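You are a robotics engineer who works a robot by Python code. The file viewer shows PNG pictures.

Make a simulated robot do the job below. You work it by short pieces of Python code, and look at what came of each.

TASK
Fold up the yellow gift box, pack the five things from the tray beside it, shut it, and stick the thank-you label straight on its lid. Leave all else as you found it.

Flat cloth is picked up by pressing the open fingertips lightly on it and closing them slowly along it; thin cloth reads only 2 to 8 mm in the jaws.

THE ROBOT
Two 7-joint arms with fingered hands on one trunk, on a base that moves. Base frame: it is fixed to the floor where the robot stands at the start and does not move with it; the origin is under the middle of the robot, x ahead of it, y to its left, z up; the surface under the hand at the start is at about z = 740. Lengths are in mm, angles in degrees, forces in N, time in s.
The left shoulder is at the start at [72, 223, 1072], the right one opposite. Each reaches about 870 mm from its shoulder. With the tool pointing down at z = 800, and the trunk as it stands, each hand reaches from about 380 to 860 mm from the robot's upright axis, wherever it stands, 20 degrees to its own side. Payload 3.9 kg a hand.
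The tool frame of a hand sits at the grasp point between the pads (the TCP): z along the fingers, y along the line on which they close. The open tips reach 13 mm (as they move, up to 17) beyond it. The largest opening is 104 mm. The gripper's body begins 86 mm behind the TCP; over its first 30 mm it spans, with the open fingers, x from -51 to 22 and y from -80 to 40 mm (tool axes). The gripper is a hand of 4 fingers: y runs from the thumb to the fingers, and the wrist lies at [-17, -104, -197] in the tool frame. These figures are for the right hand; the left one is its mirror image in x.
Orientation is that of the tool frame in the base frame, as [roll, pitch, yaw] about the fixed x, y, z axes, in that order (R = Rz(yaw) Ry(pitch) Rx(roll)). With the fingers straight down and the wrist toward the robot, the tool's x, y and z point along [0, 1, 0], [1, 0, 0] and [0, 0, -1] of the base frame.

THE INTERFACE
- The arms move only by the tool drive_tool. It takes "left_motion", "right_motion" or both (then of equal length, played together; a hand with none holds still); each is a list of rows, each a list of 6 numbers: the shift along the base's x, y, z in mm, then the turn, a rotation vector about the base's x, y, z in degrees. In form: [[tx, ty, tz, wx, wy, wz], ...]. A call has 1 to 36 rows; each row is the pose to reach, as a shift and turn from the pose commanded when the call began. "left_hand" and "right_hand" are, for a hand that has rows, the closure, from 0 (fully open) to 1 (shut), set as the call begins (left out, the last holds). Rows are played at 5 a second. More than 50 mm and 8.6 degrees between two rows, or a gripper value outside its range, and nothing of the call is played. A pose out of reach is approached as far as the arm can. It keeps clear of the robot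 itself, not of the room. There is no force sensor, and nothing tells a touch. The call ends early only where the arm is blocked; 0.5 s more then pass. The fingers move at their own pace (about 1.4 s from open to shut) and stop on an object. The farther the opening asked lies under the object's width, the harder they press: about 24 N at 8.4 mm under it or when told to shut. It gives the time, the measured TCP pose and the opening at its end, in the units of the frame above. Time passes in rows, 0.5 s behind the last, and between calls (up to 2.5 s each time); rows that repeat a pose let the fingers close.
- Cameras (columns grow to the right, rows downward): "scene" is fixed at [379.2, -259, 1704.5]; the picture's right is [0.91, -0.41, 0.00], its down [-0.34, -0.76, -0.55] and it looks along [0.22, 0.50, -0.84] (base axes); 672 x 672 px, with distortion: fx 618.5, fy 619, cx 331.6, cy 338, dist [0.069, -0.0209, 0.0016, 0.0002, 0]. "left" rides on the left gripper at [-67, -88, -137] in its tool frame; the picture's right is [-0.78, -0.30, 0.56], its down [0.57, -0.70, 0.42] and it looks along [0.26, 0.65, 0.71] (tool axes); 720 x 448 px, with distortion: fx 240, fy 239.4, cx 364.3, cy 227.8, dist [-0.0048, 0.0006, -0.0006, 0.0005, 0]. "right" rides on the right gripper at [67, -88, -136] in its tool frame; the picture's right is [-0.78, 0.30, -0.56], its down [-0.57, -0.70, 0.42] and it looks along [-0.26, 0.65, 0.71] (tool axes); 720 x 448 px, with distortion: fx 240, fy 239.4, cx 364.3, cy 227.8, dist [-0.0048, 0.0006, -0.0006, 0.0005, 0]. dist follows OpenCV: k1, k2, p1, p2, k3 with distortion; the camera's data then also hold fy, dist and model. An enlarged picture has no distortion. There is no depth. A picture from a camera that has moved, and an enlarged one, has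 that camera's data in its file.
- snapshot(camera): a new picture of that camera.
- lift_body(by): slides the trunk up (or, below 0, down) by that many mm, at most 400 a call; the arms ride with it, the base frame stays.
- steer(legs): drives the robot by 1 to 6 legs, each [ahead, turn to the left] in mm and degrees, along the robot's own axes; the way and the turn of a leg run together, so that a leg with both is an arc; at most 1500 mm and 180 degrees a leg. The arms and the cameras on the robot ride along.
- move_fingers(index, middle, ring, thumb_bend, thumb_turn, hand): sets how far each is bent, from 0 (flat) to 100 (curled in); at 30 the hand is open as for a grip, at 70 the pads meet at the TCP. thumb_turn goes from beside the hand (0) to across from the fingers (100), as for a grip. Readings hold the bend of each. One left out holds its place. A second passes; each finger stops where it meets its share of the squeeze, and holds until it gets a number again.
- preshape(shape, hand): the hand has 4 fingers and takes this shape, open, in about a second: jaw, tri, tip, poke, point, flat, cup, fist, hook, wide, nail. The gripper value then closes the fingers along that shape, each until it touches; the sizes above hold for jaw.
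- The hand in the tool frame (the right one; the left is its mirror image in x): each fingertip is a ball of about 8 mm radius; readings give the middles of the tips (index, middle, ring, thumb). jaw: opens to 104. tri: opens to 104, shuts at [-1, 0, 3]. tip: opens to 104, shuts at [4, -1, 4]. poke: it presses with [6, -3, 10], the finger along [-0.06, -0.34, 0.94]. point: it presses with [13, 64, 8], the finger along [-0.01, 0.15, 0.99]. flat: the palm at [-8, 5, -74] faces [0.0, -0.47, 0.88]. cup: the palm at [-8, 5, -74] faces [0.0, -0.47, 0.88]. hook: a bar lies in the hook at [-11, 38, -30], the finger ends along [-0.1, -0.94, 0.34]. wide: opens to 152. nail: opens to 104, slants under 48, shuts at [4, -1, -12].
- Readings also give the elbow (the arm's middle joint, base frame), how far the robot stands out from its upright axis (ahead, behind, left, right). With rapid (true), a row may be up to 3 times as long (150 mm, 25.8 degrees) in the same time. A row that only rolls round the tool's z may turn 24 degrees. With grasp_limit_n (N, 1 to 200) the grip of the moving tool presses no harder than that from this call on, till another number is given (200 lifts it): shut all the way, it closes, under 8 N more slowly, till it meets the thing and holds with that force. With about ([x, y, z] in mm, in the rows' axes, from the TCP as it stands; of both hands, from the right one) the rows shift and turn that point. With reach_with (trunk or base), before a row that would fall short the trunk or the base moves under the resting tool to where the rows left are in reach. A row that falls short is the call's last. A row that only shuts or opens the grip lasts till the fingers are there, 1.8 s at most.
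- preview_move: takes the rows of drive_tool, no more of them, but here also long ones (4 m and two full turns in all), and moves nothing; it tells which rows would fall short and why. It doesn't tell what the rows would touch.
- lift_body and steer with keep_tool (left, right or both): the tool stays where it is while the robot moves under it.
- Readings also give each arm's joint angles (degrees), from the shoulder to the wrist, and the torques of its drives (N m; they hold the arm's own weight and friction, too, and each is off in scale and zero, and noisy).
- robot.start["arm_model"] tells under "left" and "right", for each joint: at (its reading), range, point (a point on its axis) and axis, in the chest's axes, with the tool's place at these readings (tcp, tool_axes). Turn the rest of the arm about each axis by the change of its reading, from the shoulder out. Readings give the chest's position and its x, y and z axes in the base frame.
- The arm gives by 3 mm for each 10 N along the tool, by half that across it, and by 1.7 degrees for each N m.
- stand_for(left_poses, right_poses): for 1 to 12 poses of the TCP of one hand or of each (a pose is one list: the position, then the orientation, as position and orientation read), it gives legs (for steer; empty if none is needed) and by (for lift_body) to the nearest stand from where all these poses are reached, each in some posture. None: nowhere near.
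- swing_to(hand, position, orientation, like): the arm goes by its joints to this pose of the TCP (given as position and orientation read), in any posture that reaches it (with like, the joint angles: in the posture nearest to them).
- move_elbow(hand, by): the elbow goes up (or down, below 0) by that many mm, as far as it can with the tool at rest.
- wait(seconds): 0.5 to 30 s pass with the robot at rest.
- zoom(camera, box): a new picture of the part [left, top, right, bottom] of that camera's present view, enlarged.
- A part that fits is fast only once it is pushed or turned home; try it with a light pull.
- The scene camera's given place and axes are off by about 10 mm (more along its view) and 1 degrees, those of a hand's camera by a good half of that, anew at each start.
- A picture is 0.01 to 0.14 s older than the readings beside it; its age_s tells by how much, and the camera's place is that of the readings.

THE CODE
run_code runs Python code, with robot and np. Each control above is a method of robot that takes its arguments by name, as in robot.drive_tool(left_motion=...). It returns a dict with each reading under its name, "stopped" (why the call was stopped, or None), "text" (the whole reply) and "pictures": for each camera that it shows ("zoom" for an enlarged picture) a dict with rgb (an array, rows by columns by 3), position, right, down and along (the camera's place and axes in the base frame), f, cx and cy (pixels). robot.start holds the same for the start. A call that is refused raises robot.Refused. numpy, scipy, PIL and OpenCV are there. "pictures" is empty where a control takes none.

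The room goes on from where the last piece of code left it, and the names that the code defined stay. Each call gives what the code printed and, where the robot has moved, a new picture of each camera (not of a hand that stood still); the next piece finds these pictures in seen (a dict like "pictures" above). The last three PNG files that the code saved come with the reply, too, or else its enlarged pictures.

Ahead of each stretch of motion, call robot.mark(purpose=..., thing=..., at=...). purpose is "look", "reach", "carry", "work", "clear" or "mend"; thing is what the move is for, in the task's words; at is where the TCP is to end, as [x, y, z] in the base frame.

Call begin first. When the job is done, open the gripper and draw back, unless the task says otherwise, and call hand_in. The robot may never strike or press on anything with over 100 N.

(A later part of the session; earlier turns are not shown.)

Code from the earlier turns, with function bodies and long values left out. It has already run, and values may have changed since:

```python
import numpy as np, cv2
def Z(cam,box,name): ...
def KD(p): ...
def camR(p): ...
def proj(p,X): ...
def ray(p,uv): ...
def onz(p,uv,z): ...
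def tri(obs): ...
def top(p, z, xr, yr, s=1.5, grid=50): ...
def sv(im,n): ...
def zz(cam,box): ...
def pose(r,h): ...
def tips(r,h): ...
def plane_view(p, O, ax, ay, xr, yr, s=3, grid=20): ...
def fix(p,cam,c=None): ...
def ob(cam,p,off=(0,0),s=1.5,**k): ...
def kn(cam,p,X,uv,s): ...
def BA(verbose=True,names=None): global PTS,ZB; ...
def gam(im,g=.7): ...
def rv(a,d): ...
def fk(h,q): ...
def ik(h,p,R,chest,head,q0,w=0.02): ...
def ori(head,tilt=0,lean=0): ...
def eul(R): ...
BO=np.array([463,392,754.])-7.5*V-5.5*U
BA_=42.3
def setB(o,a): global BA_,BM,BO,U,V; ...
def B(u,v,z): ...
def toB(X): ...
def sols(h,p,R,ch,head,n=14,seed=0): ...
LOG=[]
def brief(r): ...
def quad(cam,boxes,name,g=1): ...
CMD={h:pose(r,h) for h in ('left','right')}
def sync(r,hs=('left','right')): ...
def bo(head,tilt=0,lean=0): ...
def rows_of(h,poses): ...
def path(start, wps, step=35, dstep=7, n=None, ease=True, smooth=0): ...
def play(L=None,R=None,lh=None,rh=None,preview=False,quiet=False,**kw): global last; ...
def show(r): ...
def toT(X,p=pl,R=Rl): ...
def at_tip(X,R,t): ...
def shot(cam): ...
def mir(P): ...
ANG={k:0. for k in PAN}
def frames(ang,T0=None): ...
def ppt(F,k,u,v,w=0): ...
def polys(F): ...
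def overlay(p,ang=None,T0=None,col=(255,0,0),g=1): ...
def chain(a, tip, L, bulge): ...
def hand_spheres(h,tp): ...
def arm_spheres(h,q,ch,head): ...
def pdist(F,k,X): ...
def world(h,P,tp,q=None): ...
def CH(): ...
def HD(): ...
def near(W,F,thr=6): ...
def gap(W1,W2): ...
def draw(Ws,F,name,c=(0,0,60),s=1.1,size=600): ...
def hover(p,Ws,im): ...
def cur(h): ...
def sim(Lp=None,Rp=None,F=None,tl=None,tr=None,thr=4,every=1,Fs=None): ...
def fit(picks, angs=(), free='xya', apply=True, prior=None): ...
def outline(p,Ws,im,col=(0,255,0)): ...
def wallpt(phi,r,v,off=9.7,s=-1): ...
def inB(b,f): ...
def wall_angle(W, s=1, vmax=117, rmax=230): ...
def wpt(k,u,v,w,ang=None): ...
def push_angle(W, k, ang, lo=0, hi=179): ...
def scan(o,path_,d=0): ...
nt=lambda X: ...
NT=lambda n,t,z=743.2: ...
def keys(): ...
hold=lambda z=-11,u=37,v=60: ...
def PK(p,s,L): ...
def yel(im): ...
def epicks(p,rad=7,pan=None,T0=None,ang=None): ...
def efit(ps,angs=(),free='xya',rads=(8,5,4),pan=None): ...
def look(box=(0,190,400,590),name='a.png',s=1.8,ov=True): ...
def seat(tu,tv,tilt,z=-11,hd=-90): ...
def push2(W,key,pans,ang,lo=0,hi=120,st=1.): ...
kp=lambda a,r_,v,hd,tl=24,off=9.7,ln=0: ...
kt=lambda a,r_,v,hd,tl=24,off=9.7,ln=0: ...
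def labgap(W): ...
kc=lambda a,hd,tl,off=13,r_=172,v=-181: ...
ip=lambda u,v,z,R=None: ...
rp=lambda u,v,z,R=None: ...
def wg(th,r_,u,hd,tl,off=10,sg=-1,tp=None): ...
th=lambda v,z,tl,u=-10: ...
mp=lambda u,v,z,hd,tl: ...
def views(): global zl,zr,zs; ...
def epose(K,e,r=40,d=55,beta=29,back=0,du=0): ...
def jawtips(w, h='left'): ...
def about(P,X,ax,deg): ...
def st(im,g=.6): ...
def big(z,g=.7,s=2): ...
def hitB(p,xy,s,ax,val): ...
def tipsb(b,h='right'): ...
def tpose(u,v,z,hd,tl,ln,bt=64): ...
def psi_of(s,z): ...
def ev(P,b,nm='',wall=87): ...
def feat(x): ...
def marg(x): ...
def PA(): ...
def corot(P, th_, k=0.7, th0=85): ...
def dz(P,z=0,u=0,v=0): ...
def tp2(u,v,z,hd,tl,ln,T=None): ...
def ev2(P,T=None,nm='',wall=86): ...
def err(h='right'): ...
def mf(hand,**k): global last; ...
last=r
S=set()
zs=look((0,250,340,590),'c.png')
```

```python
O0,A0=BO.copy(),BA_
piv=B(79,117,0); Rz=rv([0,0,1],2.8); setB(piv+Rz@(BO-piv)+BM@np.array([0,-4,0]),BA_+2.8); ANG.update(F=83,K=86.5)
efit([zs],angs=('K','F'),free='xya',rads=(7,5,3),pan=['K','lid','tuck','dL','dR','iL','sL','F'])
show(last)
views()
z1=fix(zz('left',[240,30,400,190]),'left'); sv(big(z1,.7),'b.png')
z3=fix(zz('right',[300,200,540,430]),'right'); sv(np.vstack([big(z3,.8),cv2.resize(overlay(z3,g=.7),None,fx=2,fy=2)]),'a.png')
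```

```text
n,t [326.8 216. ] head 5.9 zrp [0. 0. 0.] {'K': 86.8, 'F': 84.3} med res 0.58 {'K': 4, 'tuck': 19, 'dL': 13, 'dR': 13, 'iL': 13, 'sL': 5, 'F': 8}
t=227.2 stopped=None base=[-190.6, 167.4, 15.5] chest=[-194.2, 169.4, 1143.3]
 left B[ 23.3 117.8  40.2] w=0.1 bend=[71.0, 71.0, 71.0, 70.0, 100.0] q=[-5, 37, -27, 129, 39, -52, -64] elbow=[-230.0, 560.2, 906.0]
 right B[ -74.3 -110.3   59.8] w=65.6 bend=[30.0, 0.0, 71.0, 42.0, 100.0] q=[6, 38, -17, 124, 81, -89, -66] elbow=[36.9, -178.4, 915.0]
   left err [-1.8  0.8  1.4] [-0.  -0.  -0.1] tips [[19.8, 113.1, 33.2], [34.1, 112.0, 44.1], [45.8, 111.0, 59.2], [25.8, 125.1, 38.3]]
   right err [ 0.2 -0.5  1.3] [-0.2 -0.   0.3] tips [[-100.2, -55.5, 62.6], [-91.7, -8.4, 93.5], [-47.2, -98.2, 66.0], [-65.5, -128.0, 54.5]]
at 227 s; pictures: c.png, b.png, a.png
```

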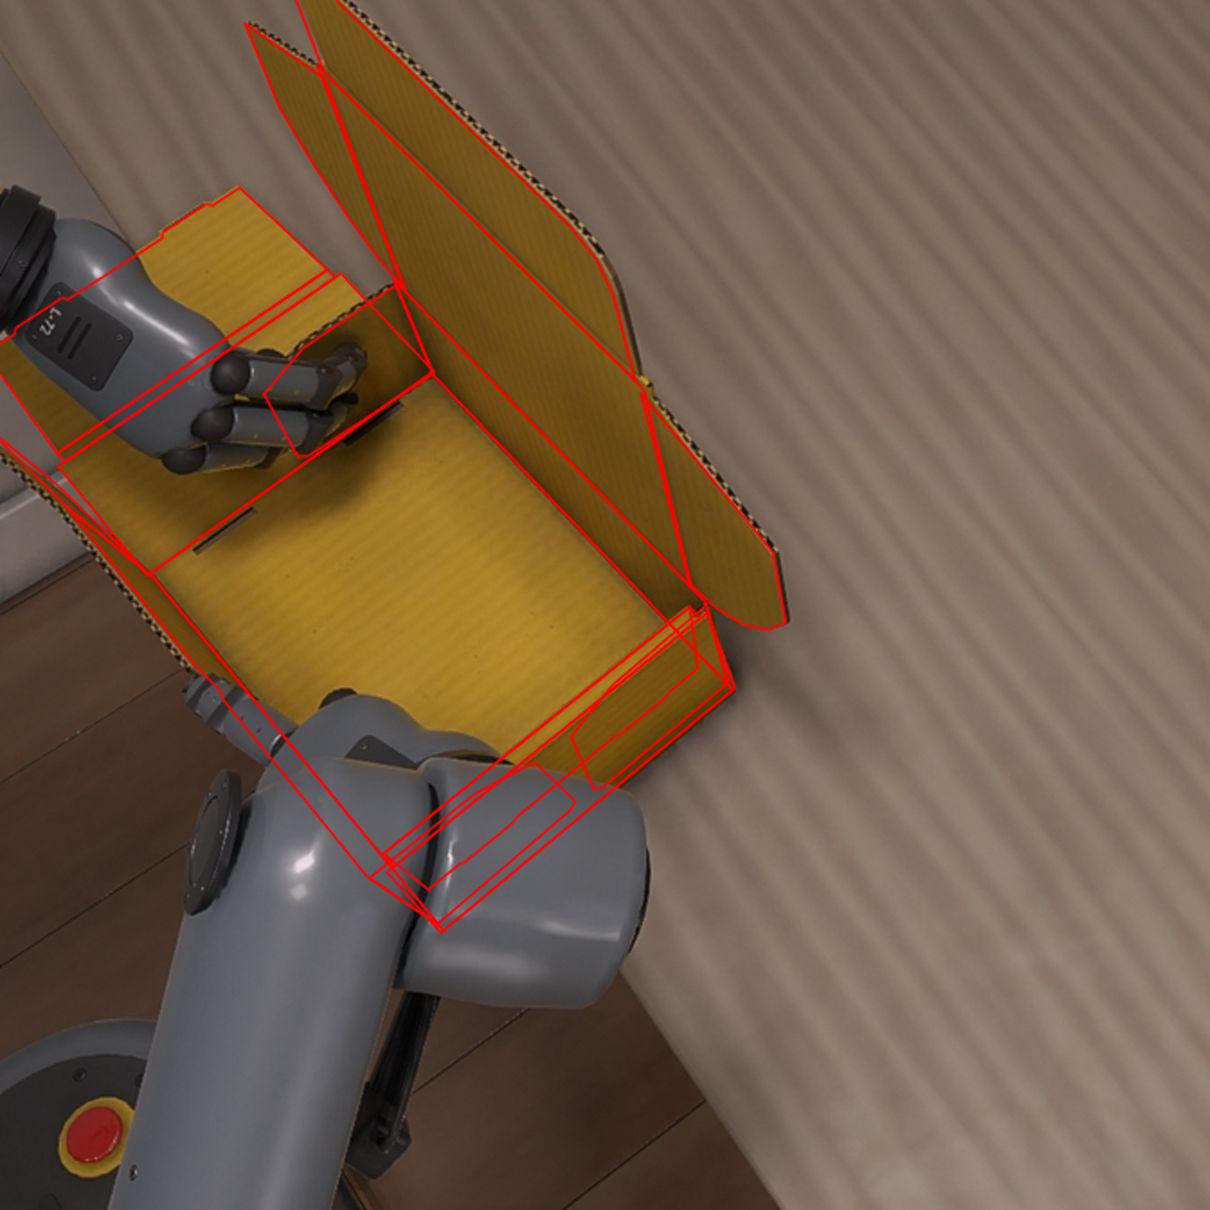

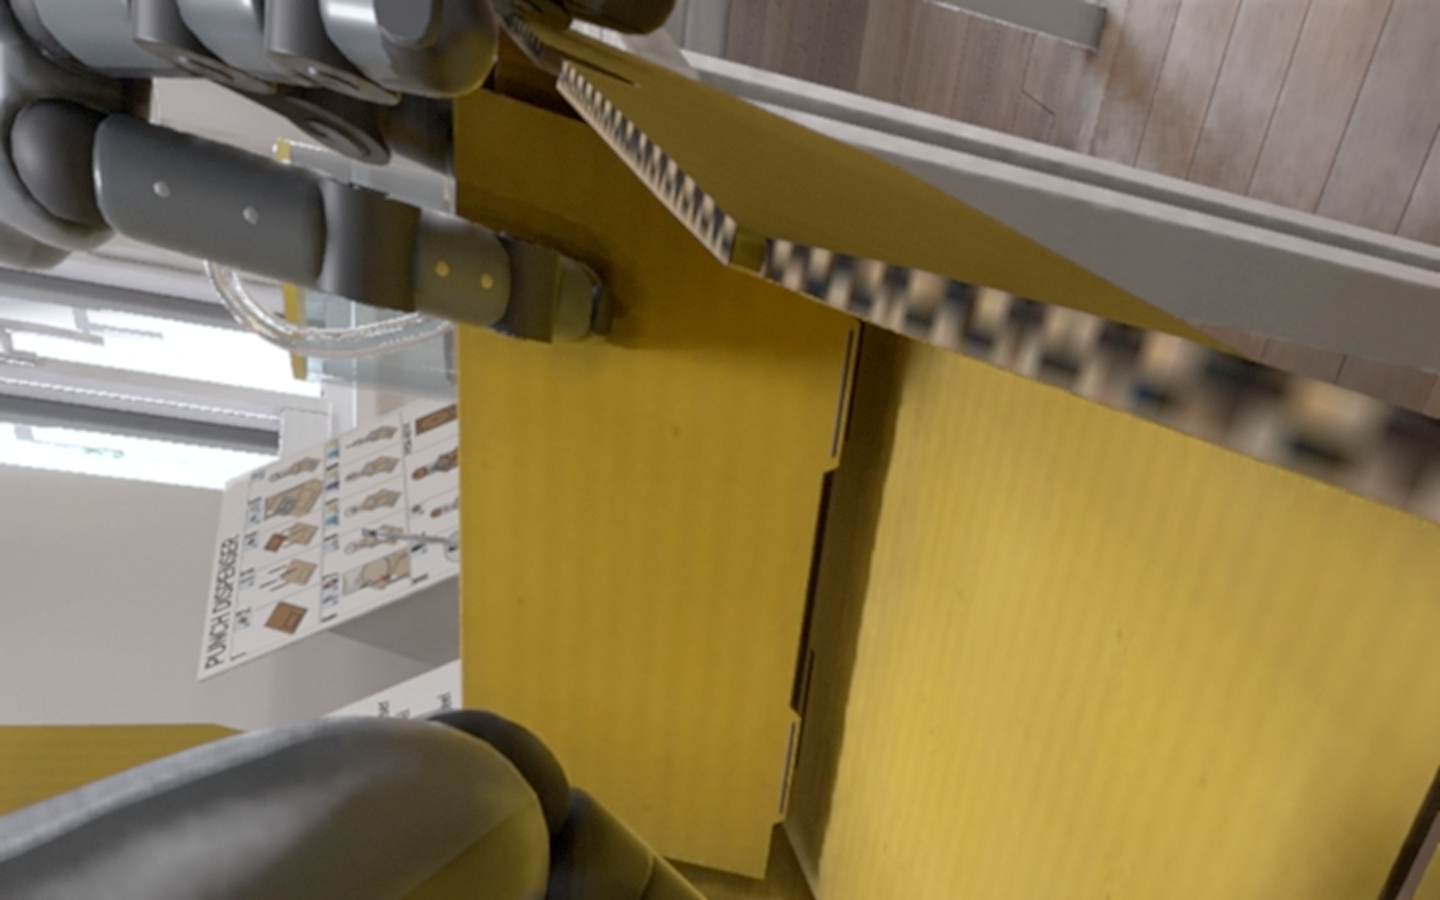

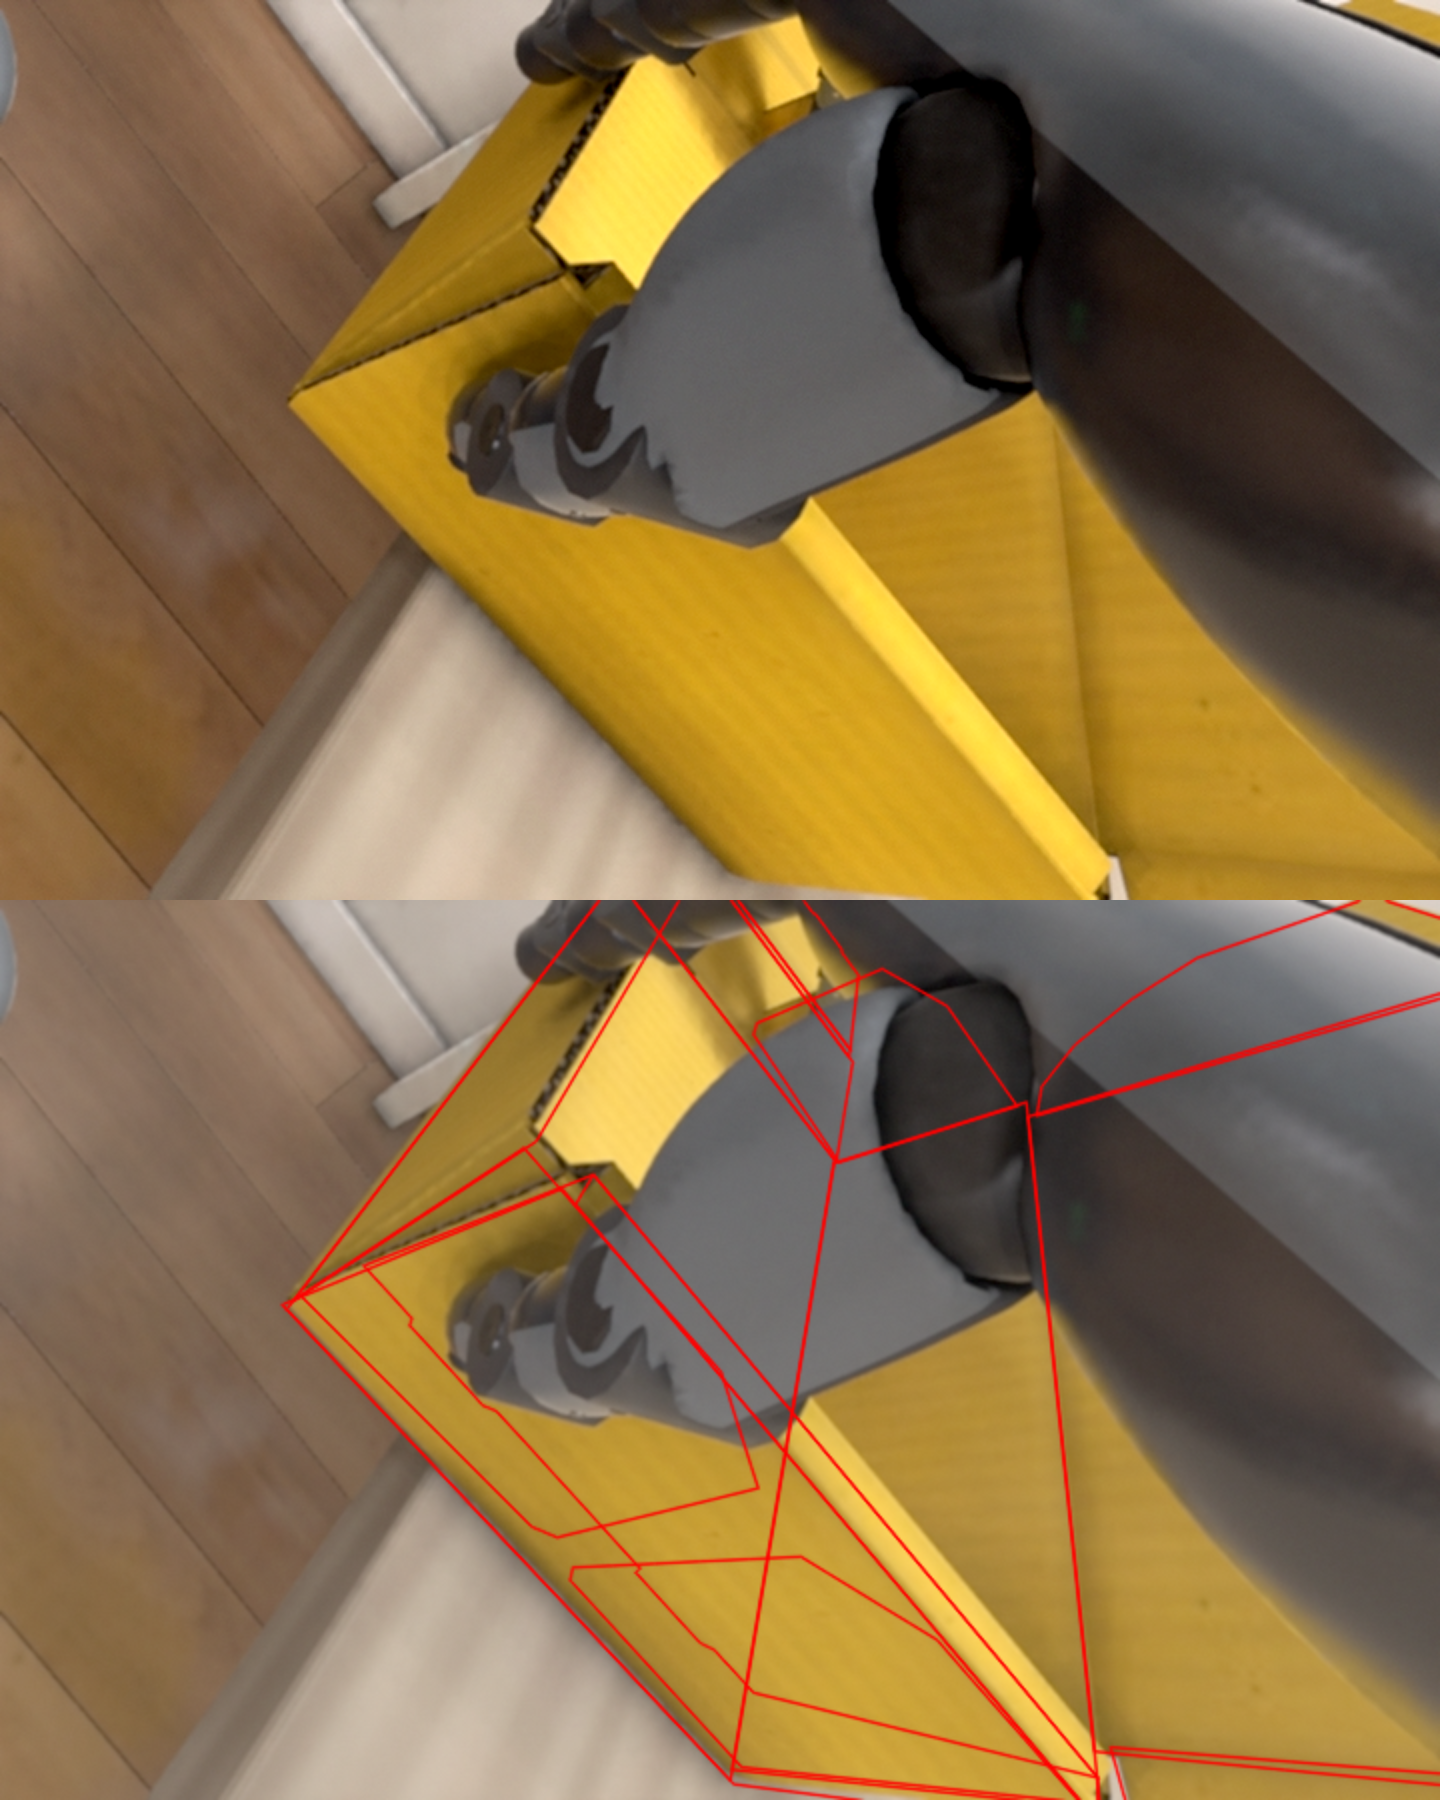

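```python
X=tips(last,'right'); C=(X[2]+X[3])/2
Pn=about(CMD['right'],C,[0,0,1],-8.5); Pn=dz(Pn,-2.5)
print(toB(Pn[0]+np.array(last['right_fingertips'])@Pn[1].T))
robot.mark(purpose="work",thing="yellow gift box: front wall upright, right inner flap home",at=[float(x) for x in Pn[0]])
r=play(None,path(CMD['right'],[Pn],step=5,dstep=3,ease=False))
r=mf('right',thumb_bend=72); print(last['right_fingertips'])
ANG.update(F=88,sR=90)
def views2():
    global zs,z1,z3
    zs=look((0,250,340,590),'c.png',s=1.5)
    z1=fix(zz('left',[240,30,400,190]),'left'); sv(big(z1,.7),'b.png')
    z3=fix(zz('right',[300,200,540,440]),'right'); sv(big(z3,.8),'a.png')
views2()
```

```text
[[ -91.   -49.1   59. ]
 [ -75.5   -3.9   90. ]
 [ -45.2  -99.4   62.2]
 [ -67.8 -126.    50.6]]
t=228.2 stopped=None base=[-190.6, 167.4, 15.5] chest=[-194.6, 169.3, 1143.3]
 left B[ 23.1 118.   40.3] w=0.1 bend=[71.0, 71.0, 71.0, 70.0, 100.0] q=[-5, 37, -27, 129, 39, -52, -64] elbow=[-230.0, 560.2, 906.0]
 right B[ -73.6 -108.    58.4] w=66.6 bend=[30.0, 0.0, 71.0, 43.0, 100.0] q=[3, 38, -16, 127, 75, -85, -60] elbow=[18.3, -179.2, 908.9]
   left err [-2.   1.   1.5] [-0. -0.  0.] tips [[19.7, 113.3, 33.3], [33.9, 112.2, 44.2], [45.3, 112.2, 59.9], [25.7, 125.3, 38.4]]
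   right err [ 0.2 -0.8  2.4] [-0.4 -0.1  0.3] tips [[-91.1, -50.0, 61.0], [-75.9, -4.5, 91.7], [-45.0, -100.0, 64.6], [-67.6, -127.0, 52.1]]
t=229.4 stopped=None base=[-190.6, 167.4, 15.5] chest=[-194.5, 170.0, 1143.3]
 left B[ 22.9 118.2  40.2] w=0.1 bend=[71.0, 71.0, 71.0, 70.0, 100.0] q=[-5, 37, -27, 129, 39, -52, -64] elbow=[-228.6, 560.4, 904.1]
 right B[ -74.1 -105.8   56.6] w=68.5 bend=[33.0, 0.0, 72.0, 53.0, 100.0] q=[3, 37, -16, 127, 75, -84, -60] elbow=[16.4, -179.1, 909.1]
   left err [-2.2  1.2  1.4] [-0.  -0.  -0.1] tips [[19.4, 113.5, 33.2], [33.7, 112.4, 44.1], [45.5, 111.9, 59.6], [25.4, 125.5, 38.3]]
   right err [-0.3  1.4  0.6] [ 0.  -0.2  0.4] tips [[-91.6, -52.5, 57.8], [-76.7, -2.6, 90.7], [-44.7, -99.8, 63.6], [-67.9, -132.8, 50.3]]
[[12.6, 54.5, 3.9], [-10.6, 106.3, -20.2], [-30.4, 3.8, -2.8], [-3.0, -28.0, 3.3]]
at 229 s; pictures: scene, right, c.png, b.png, a.png
```

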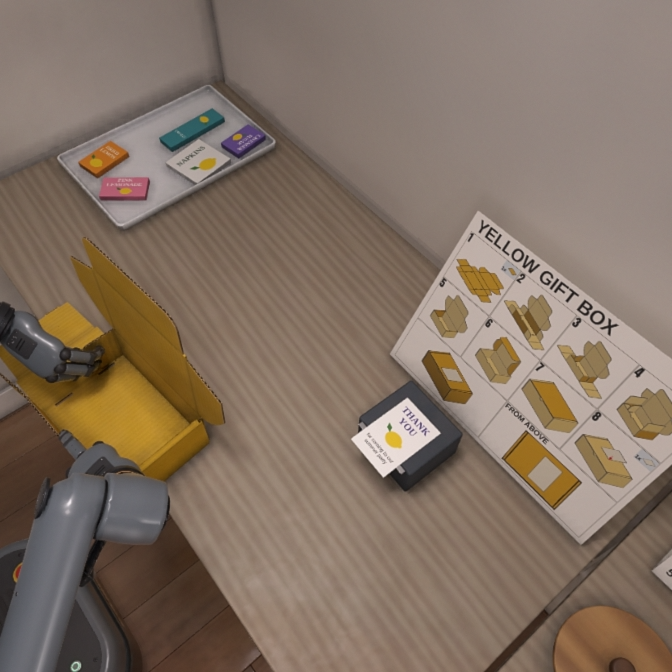

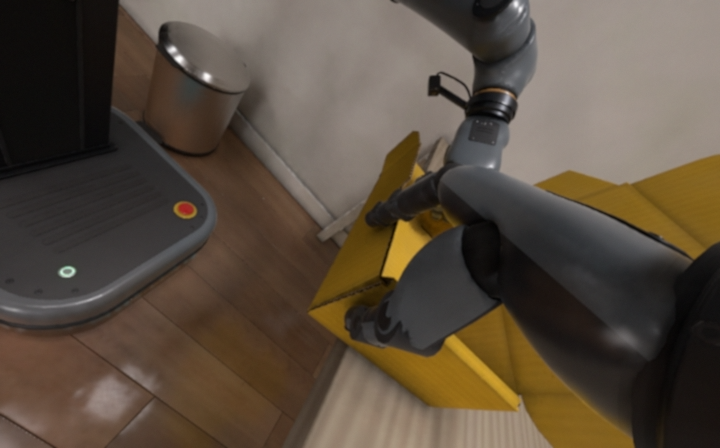

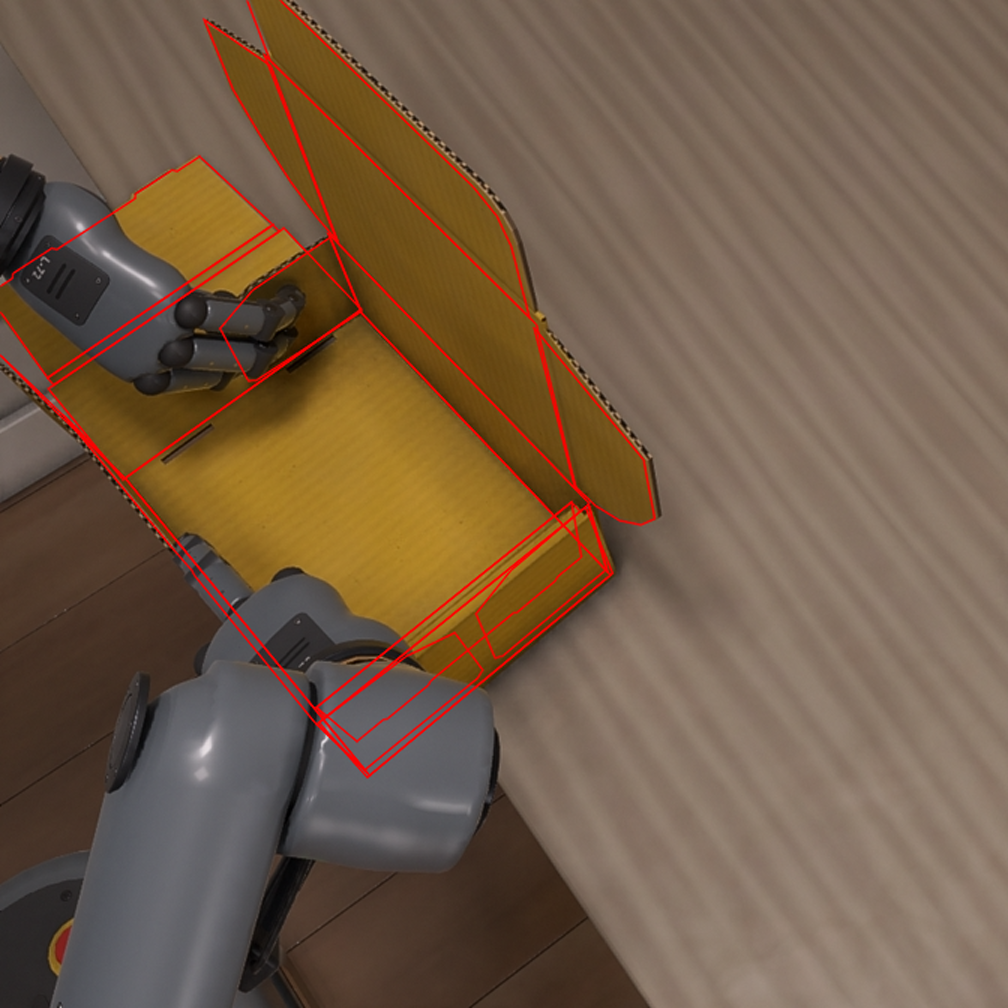

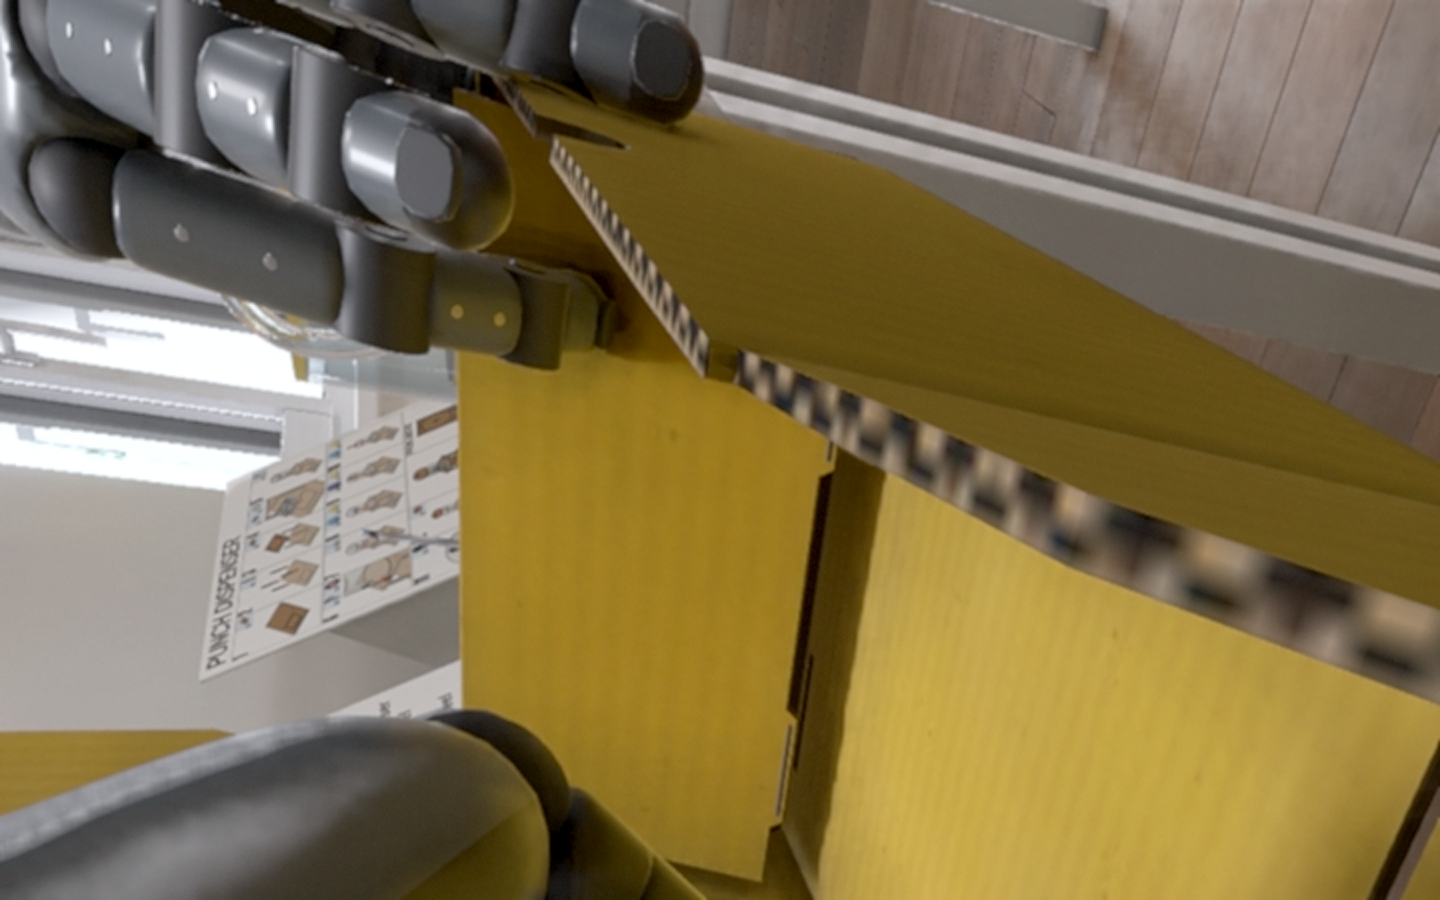

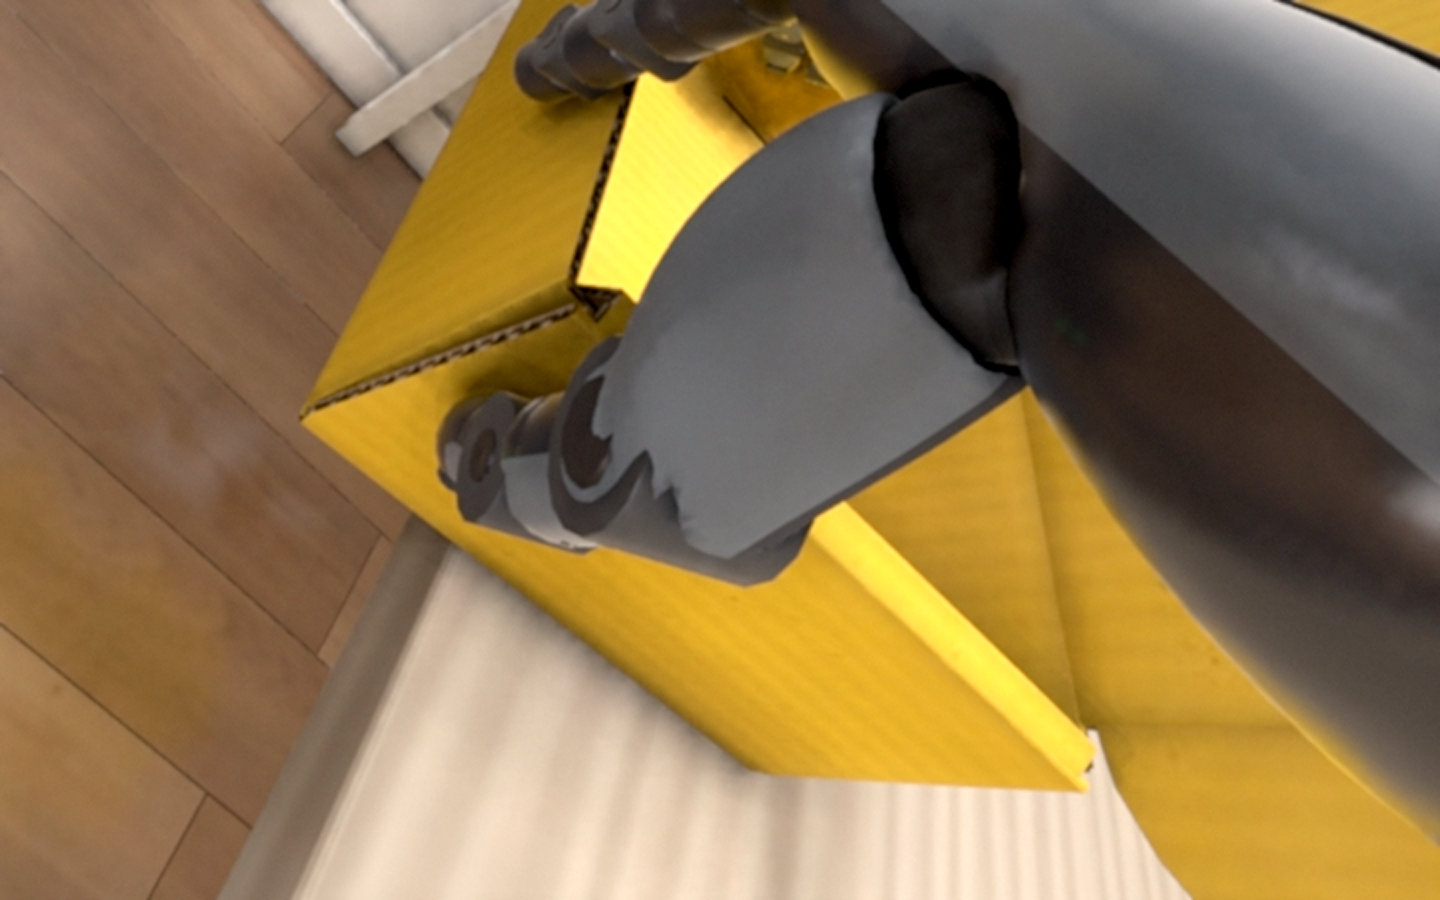

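```python
X=tips(last,'right'); C=(X[2]+X[3])/2
Pn1=dz(about(CMD['right'],C,[0,0,1],-3),-3,0,1.5); Pn2=dz(Pn1,-14,0,1.5)
print(toB(Pn2[0]+np.array(last['right_fingertips'])@Pn2[1].T))
r=play(None,[Pn1]+path(Pn1,[Pn2],n=3,ease=False))
r=mf('right',ring=84); print(last['right_fingertips'])
views2()
```

```text
[[ -87.6  -49.1   40.2]
 [ -69.6   -0.1   73. ]
 [ -43.6  -99.    45.9]
 [ -68.7 -130.6   32.7]]
t=230.7 stopped=None base=[-190.6, 167.4, 15.5] chest=[-194.6, 169.8, 1143.4]
 left B[ 22.9 118.   40.3] w=0.1 bend=[71.0, 71.0, 71.0, 70.0, 100.0] q=[-5, 37, -27, 129, 39, -52, -64] elbow=[-230.4, 559.2, 902.8]
 right B[ -73.5 -103.6   38.9] w=76.7 bend=[30.0, 0.0, 73.0, 60.0, 100.0] q=[1, 36, -18, 127, 71, -82, -60] elbow=[5.5, -178.0, 906.0]
   left err [-2.2  1.   1.5] [-0.  -0.  -0.1] tips [[19.5, 113.3, 33.3], [33.7, 112.1, 44.2], [45.5, 111.7, 59.7], [25.5, 125.3, 38.4]]
   right err [-0.2 -0.3 -0.1] [-0.1 -0.2  0.3] tips [[-87.8, -45.4, 41.0], [-70.4, -0.3, 72.8], [-43.8, -100.9, 46.8], [-69.0, -134.1, 34.1]]
t=231.8 stopped=None base=[-190.6, 167.4, 15.5] chest=[-194.2, 169.5, 1143.4]
 left B[ 23.  117.6  40.2] w=0.1 bend=[71.0, 71.0, 71.0, 70.0, 100.0] q=[-5, 37, -27, 129, 39, -52, -64] elbow=[-230.4, 559.2, 902.8]
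 right B[ -73.3 -104.8   39.6] w=70.5 bend=[32.0, 0.0, 75.0, 58.0, 100.0] q=[1, 36, -18, 126, 71, -82, -60] elbow=[5.5, -178.0, 906.0]
   left err [-2.1  0.6  1.4] [ 0.   0.2 -0.2] tips [[19.5, 112.9, 33.2], [33.8, 111.8, 44.1], [45.7, 111.3, 59.5], [25.5, 124.9, 38.3]]
   right err [-0.  -1.5  0.6] [-0.2 -0.1  0.3] tips [[-88.1, -48.7, 41.1], [-70.2, -1.5, 73.3], [-44.9, -108.1, 49.8], [-69.0, -132.6, 37.5]]
[[12.7, 56.5, 3.6], [-10.6, 106.3, -20.2], [-29.3, -3.4, -7.1], [-3.1, -28.0, -0.8]]
at 232 s; pictures: scene, right, c.png, b.png, a.png
```

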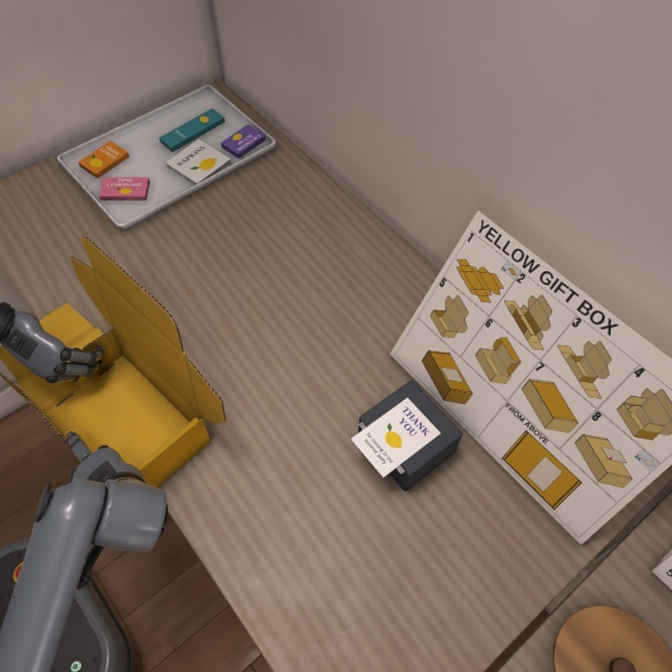

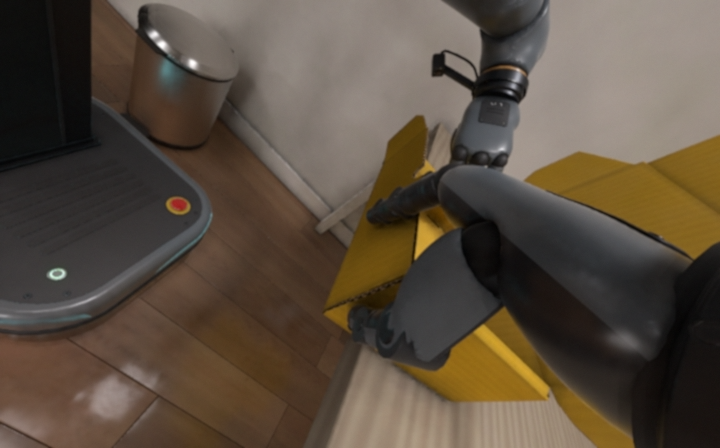

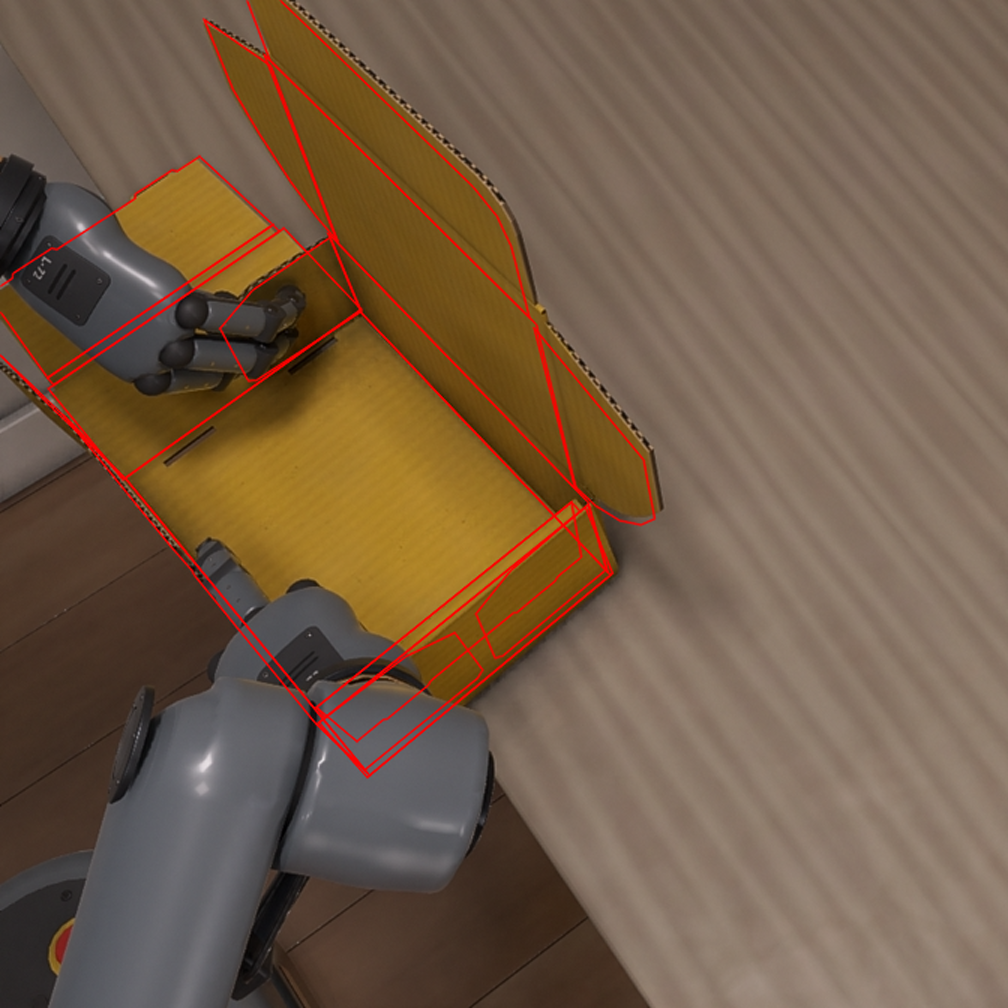

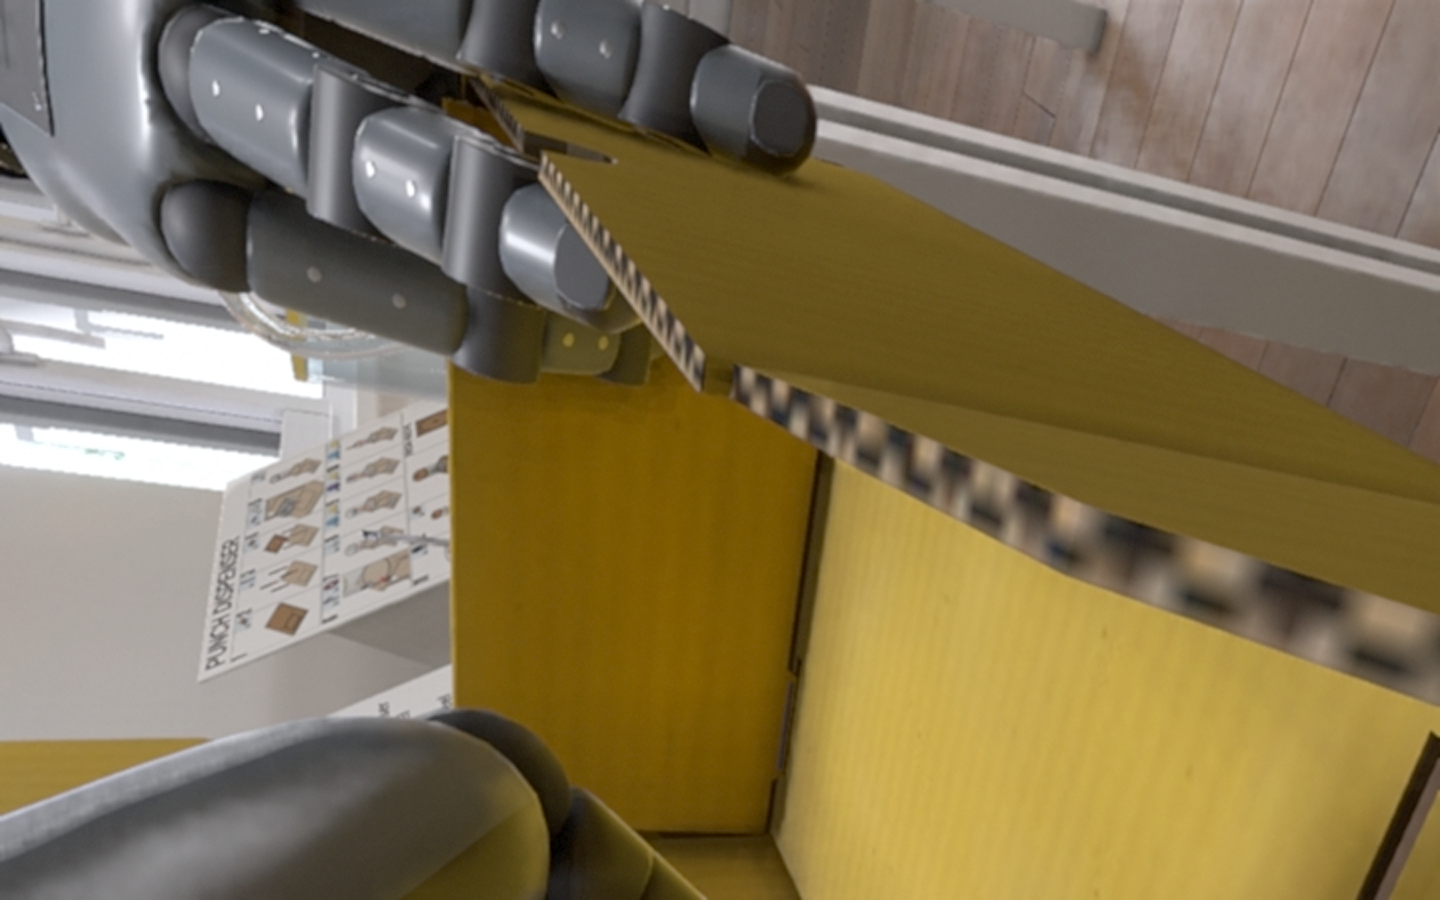

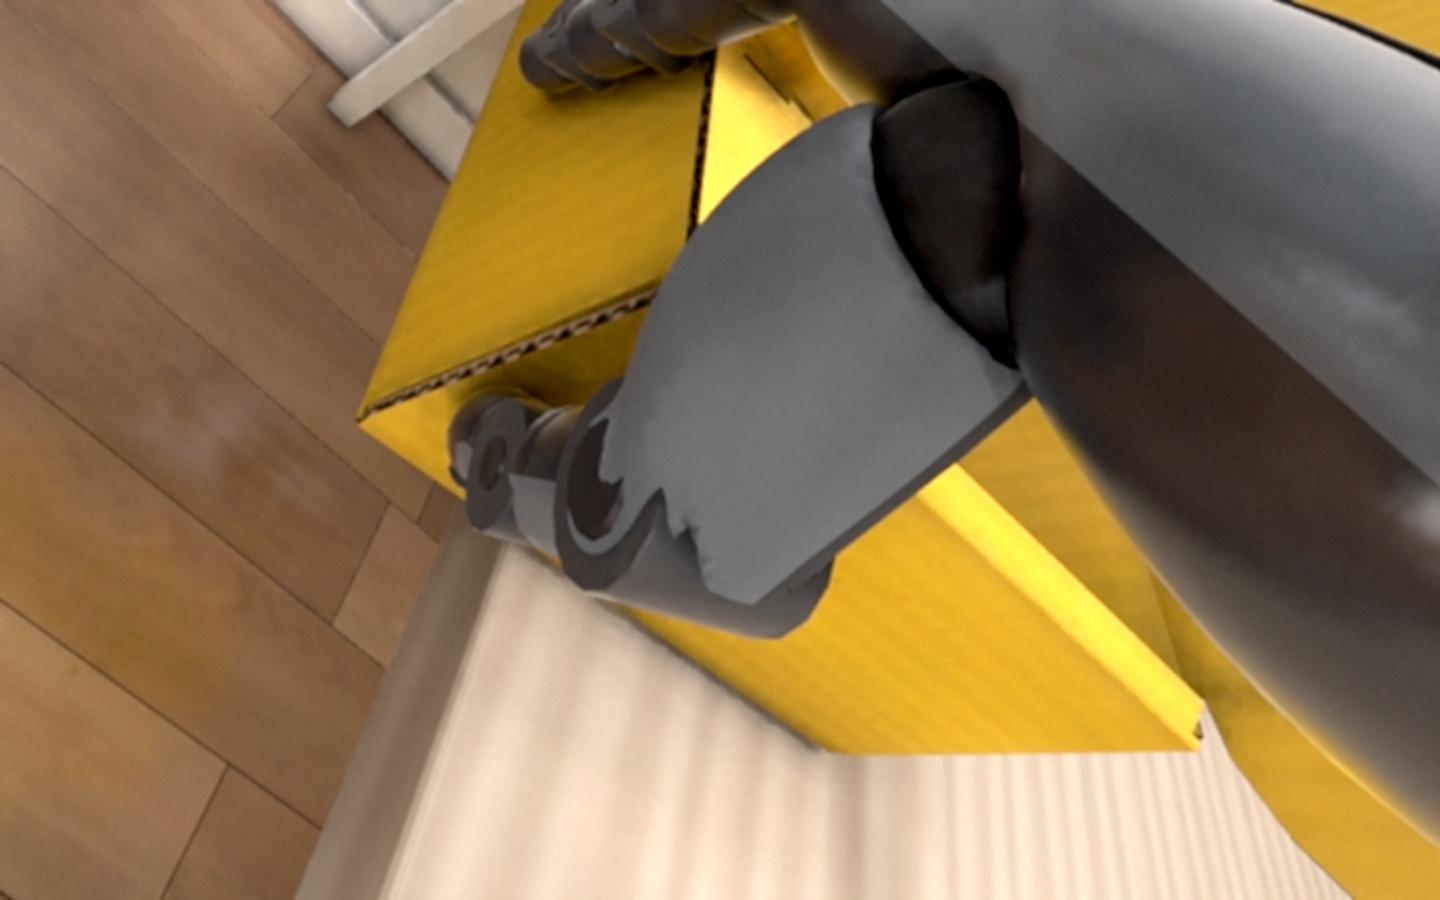

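```python
z4=fix(zz('left',[305,100,375,185]),'left'); sv(big(z4,.5),'a.png')
z5=fix(zz('right',[500,340,590,420]),'right'); sv(big(z5,1.2),'b.png')
z6=fix(zz('scene',[160,400,240,480]),'scene'); sv(cv2.resize(st(z6['rgb'],.9),None,fx=1.5,fy=1.5),'c.png')
```

```text
at 232 s; pictures: a.png, b.png, c.png
```

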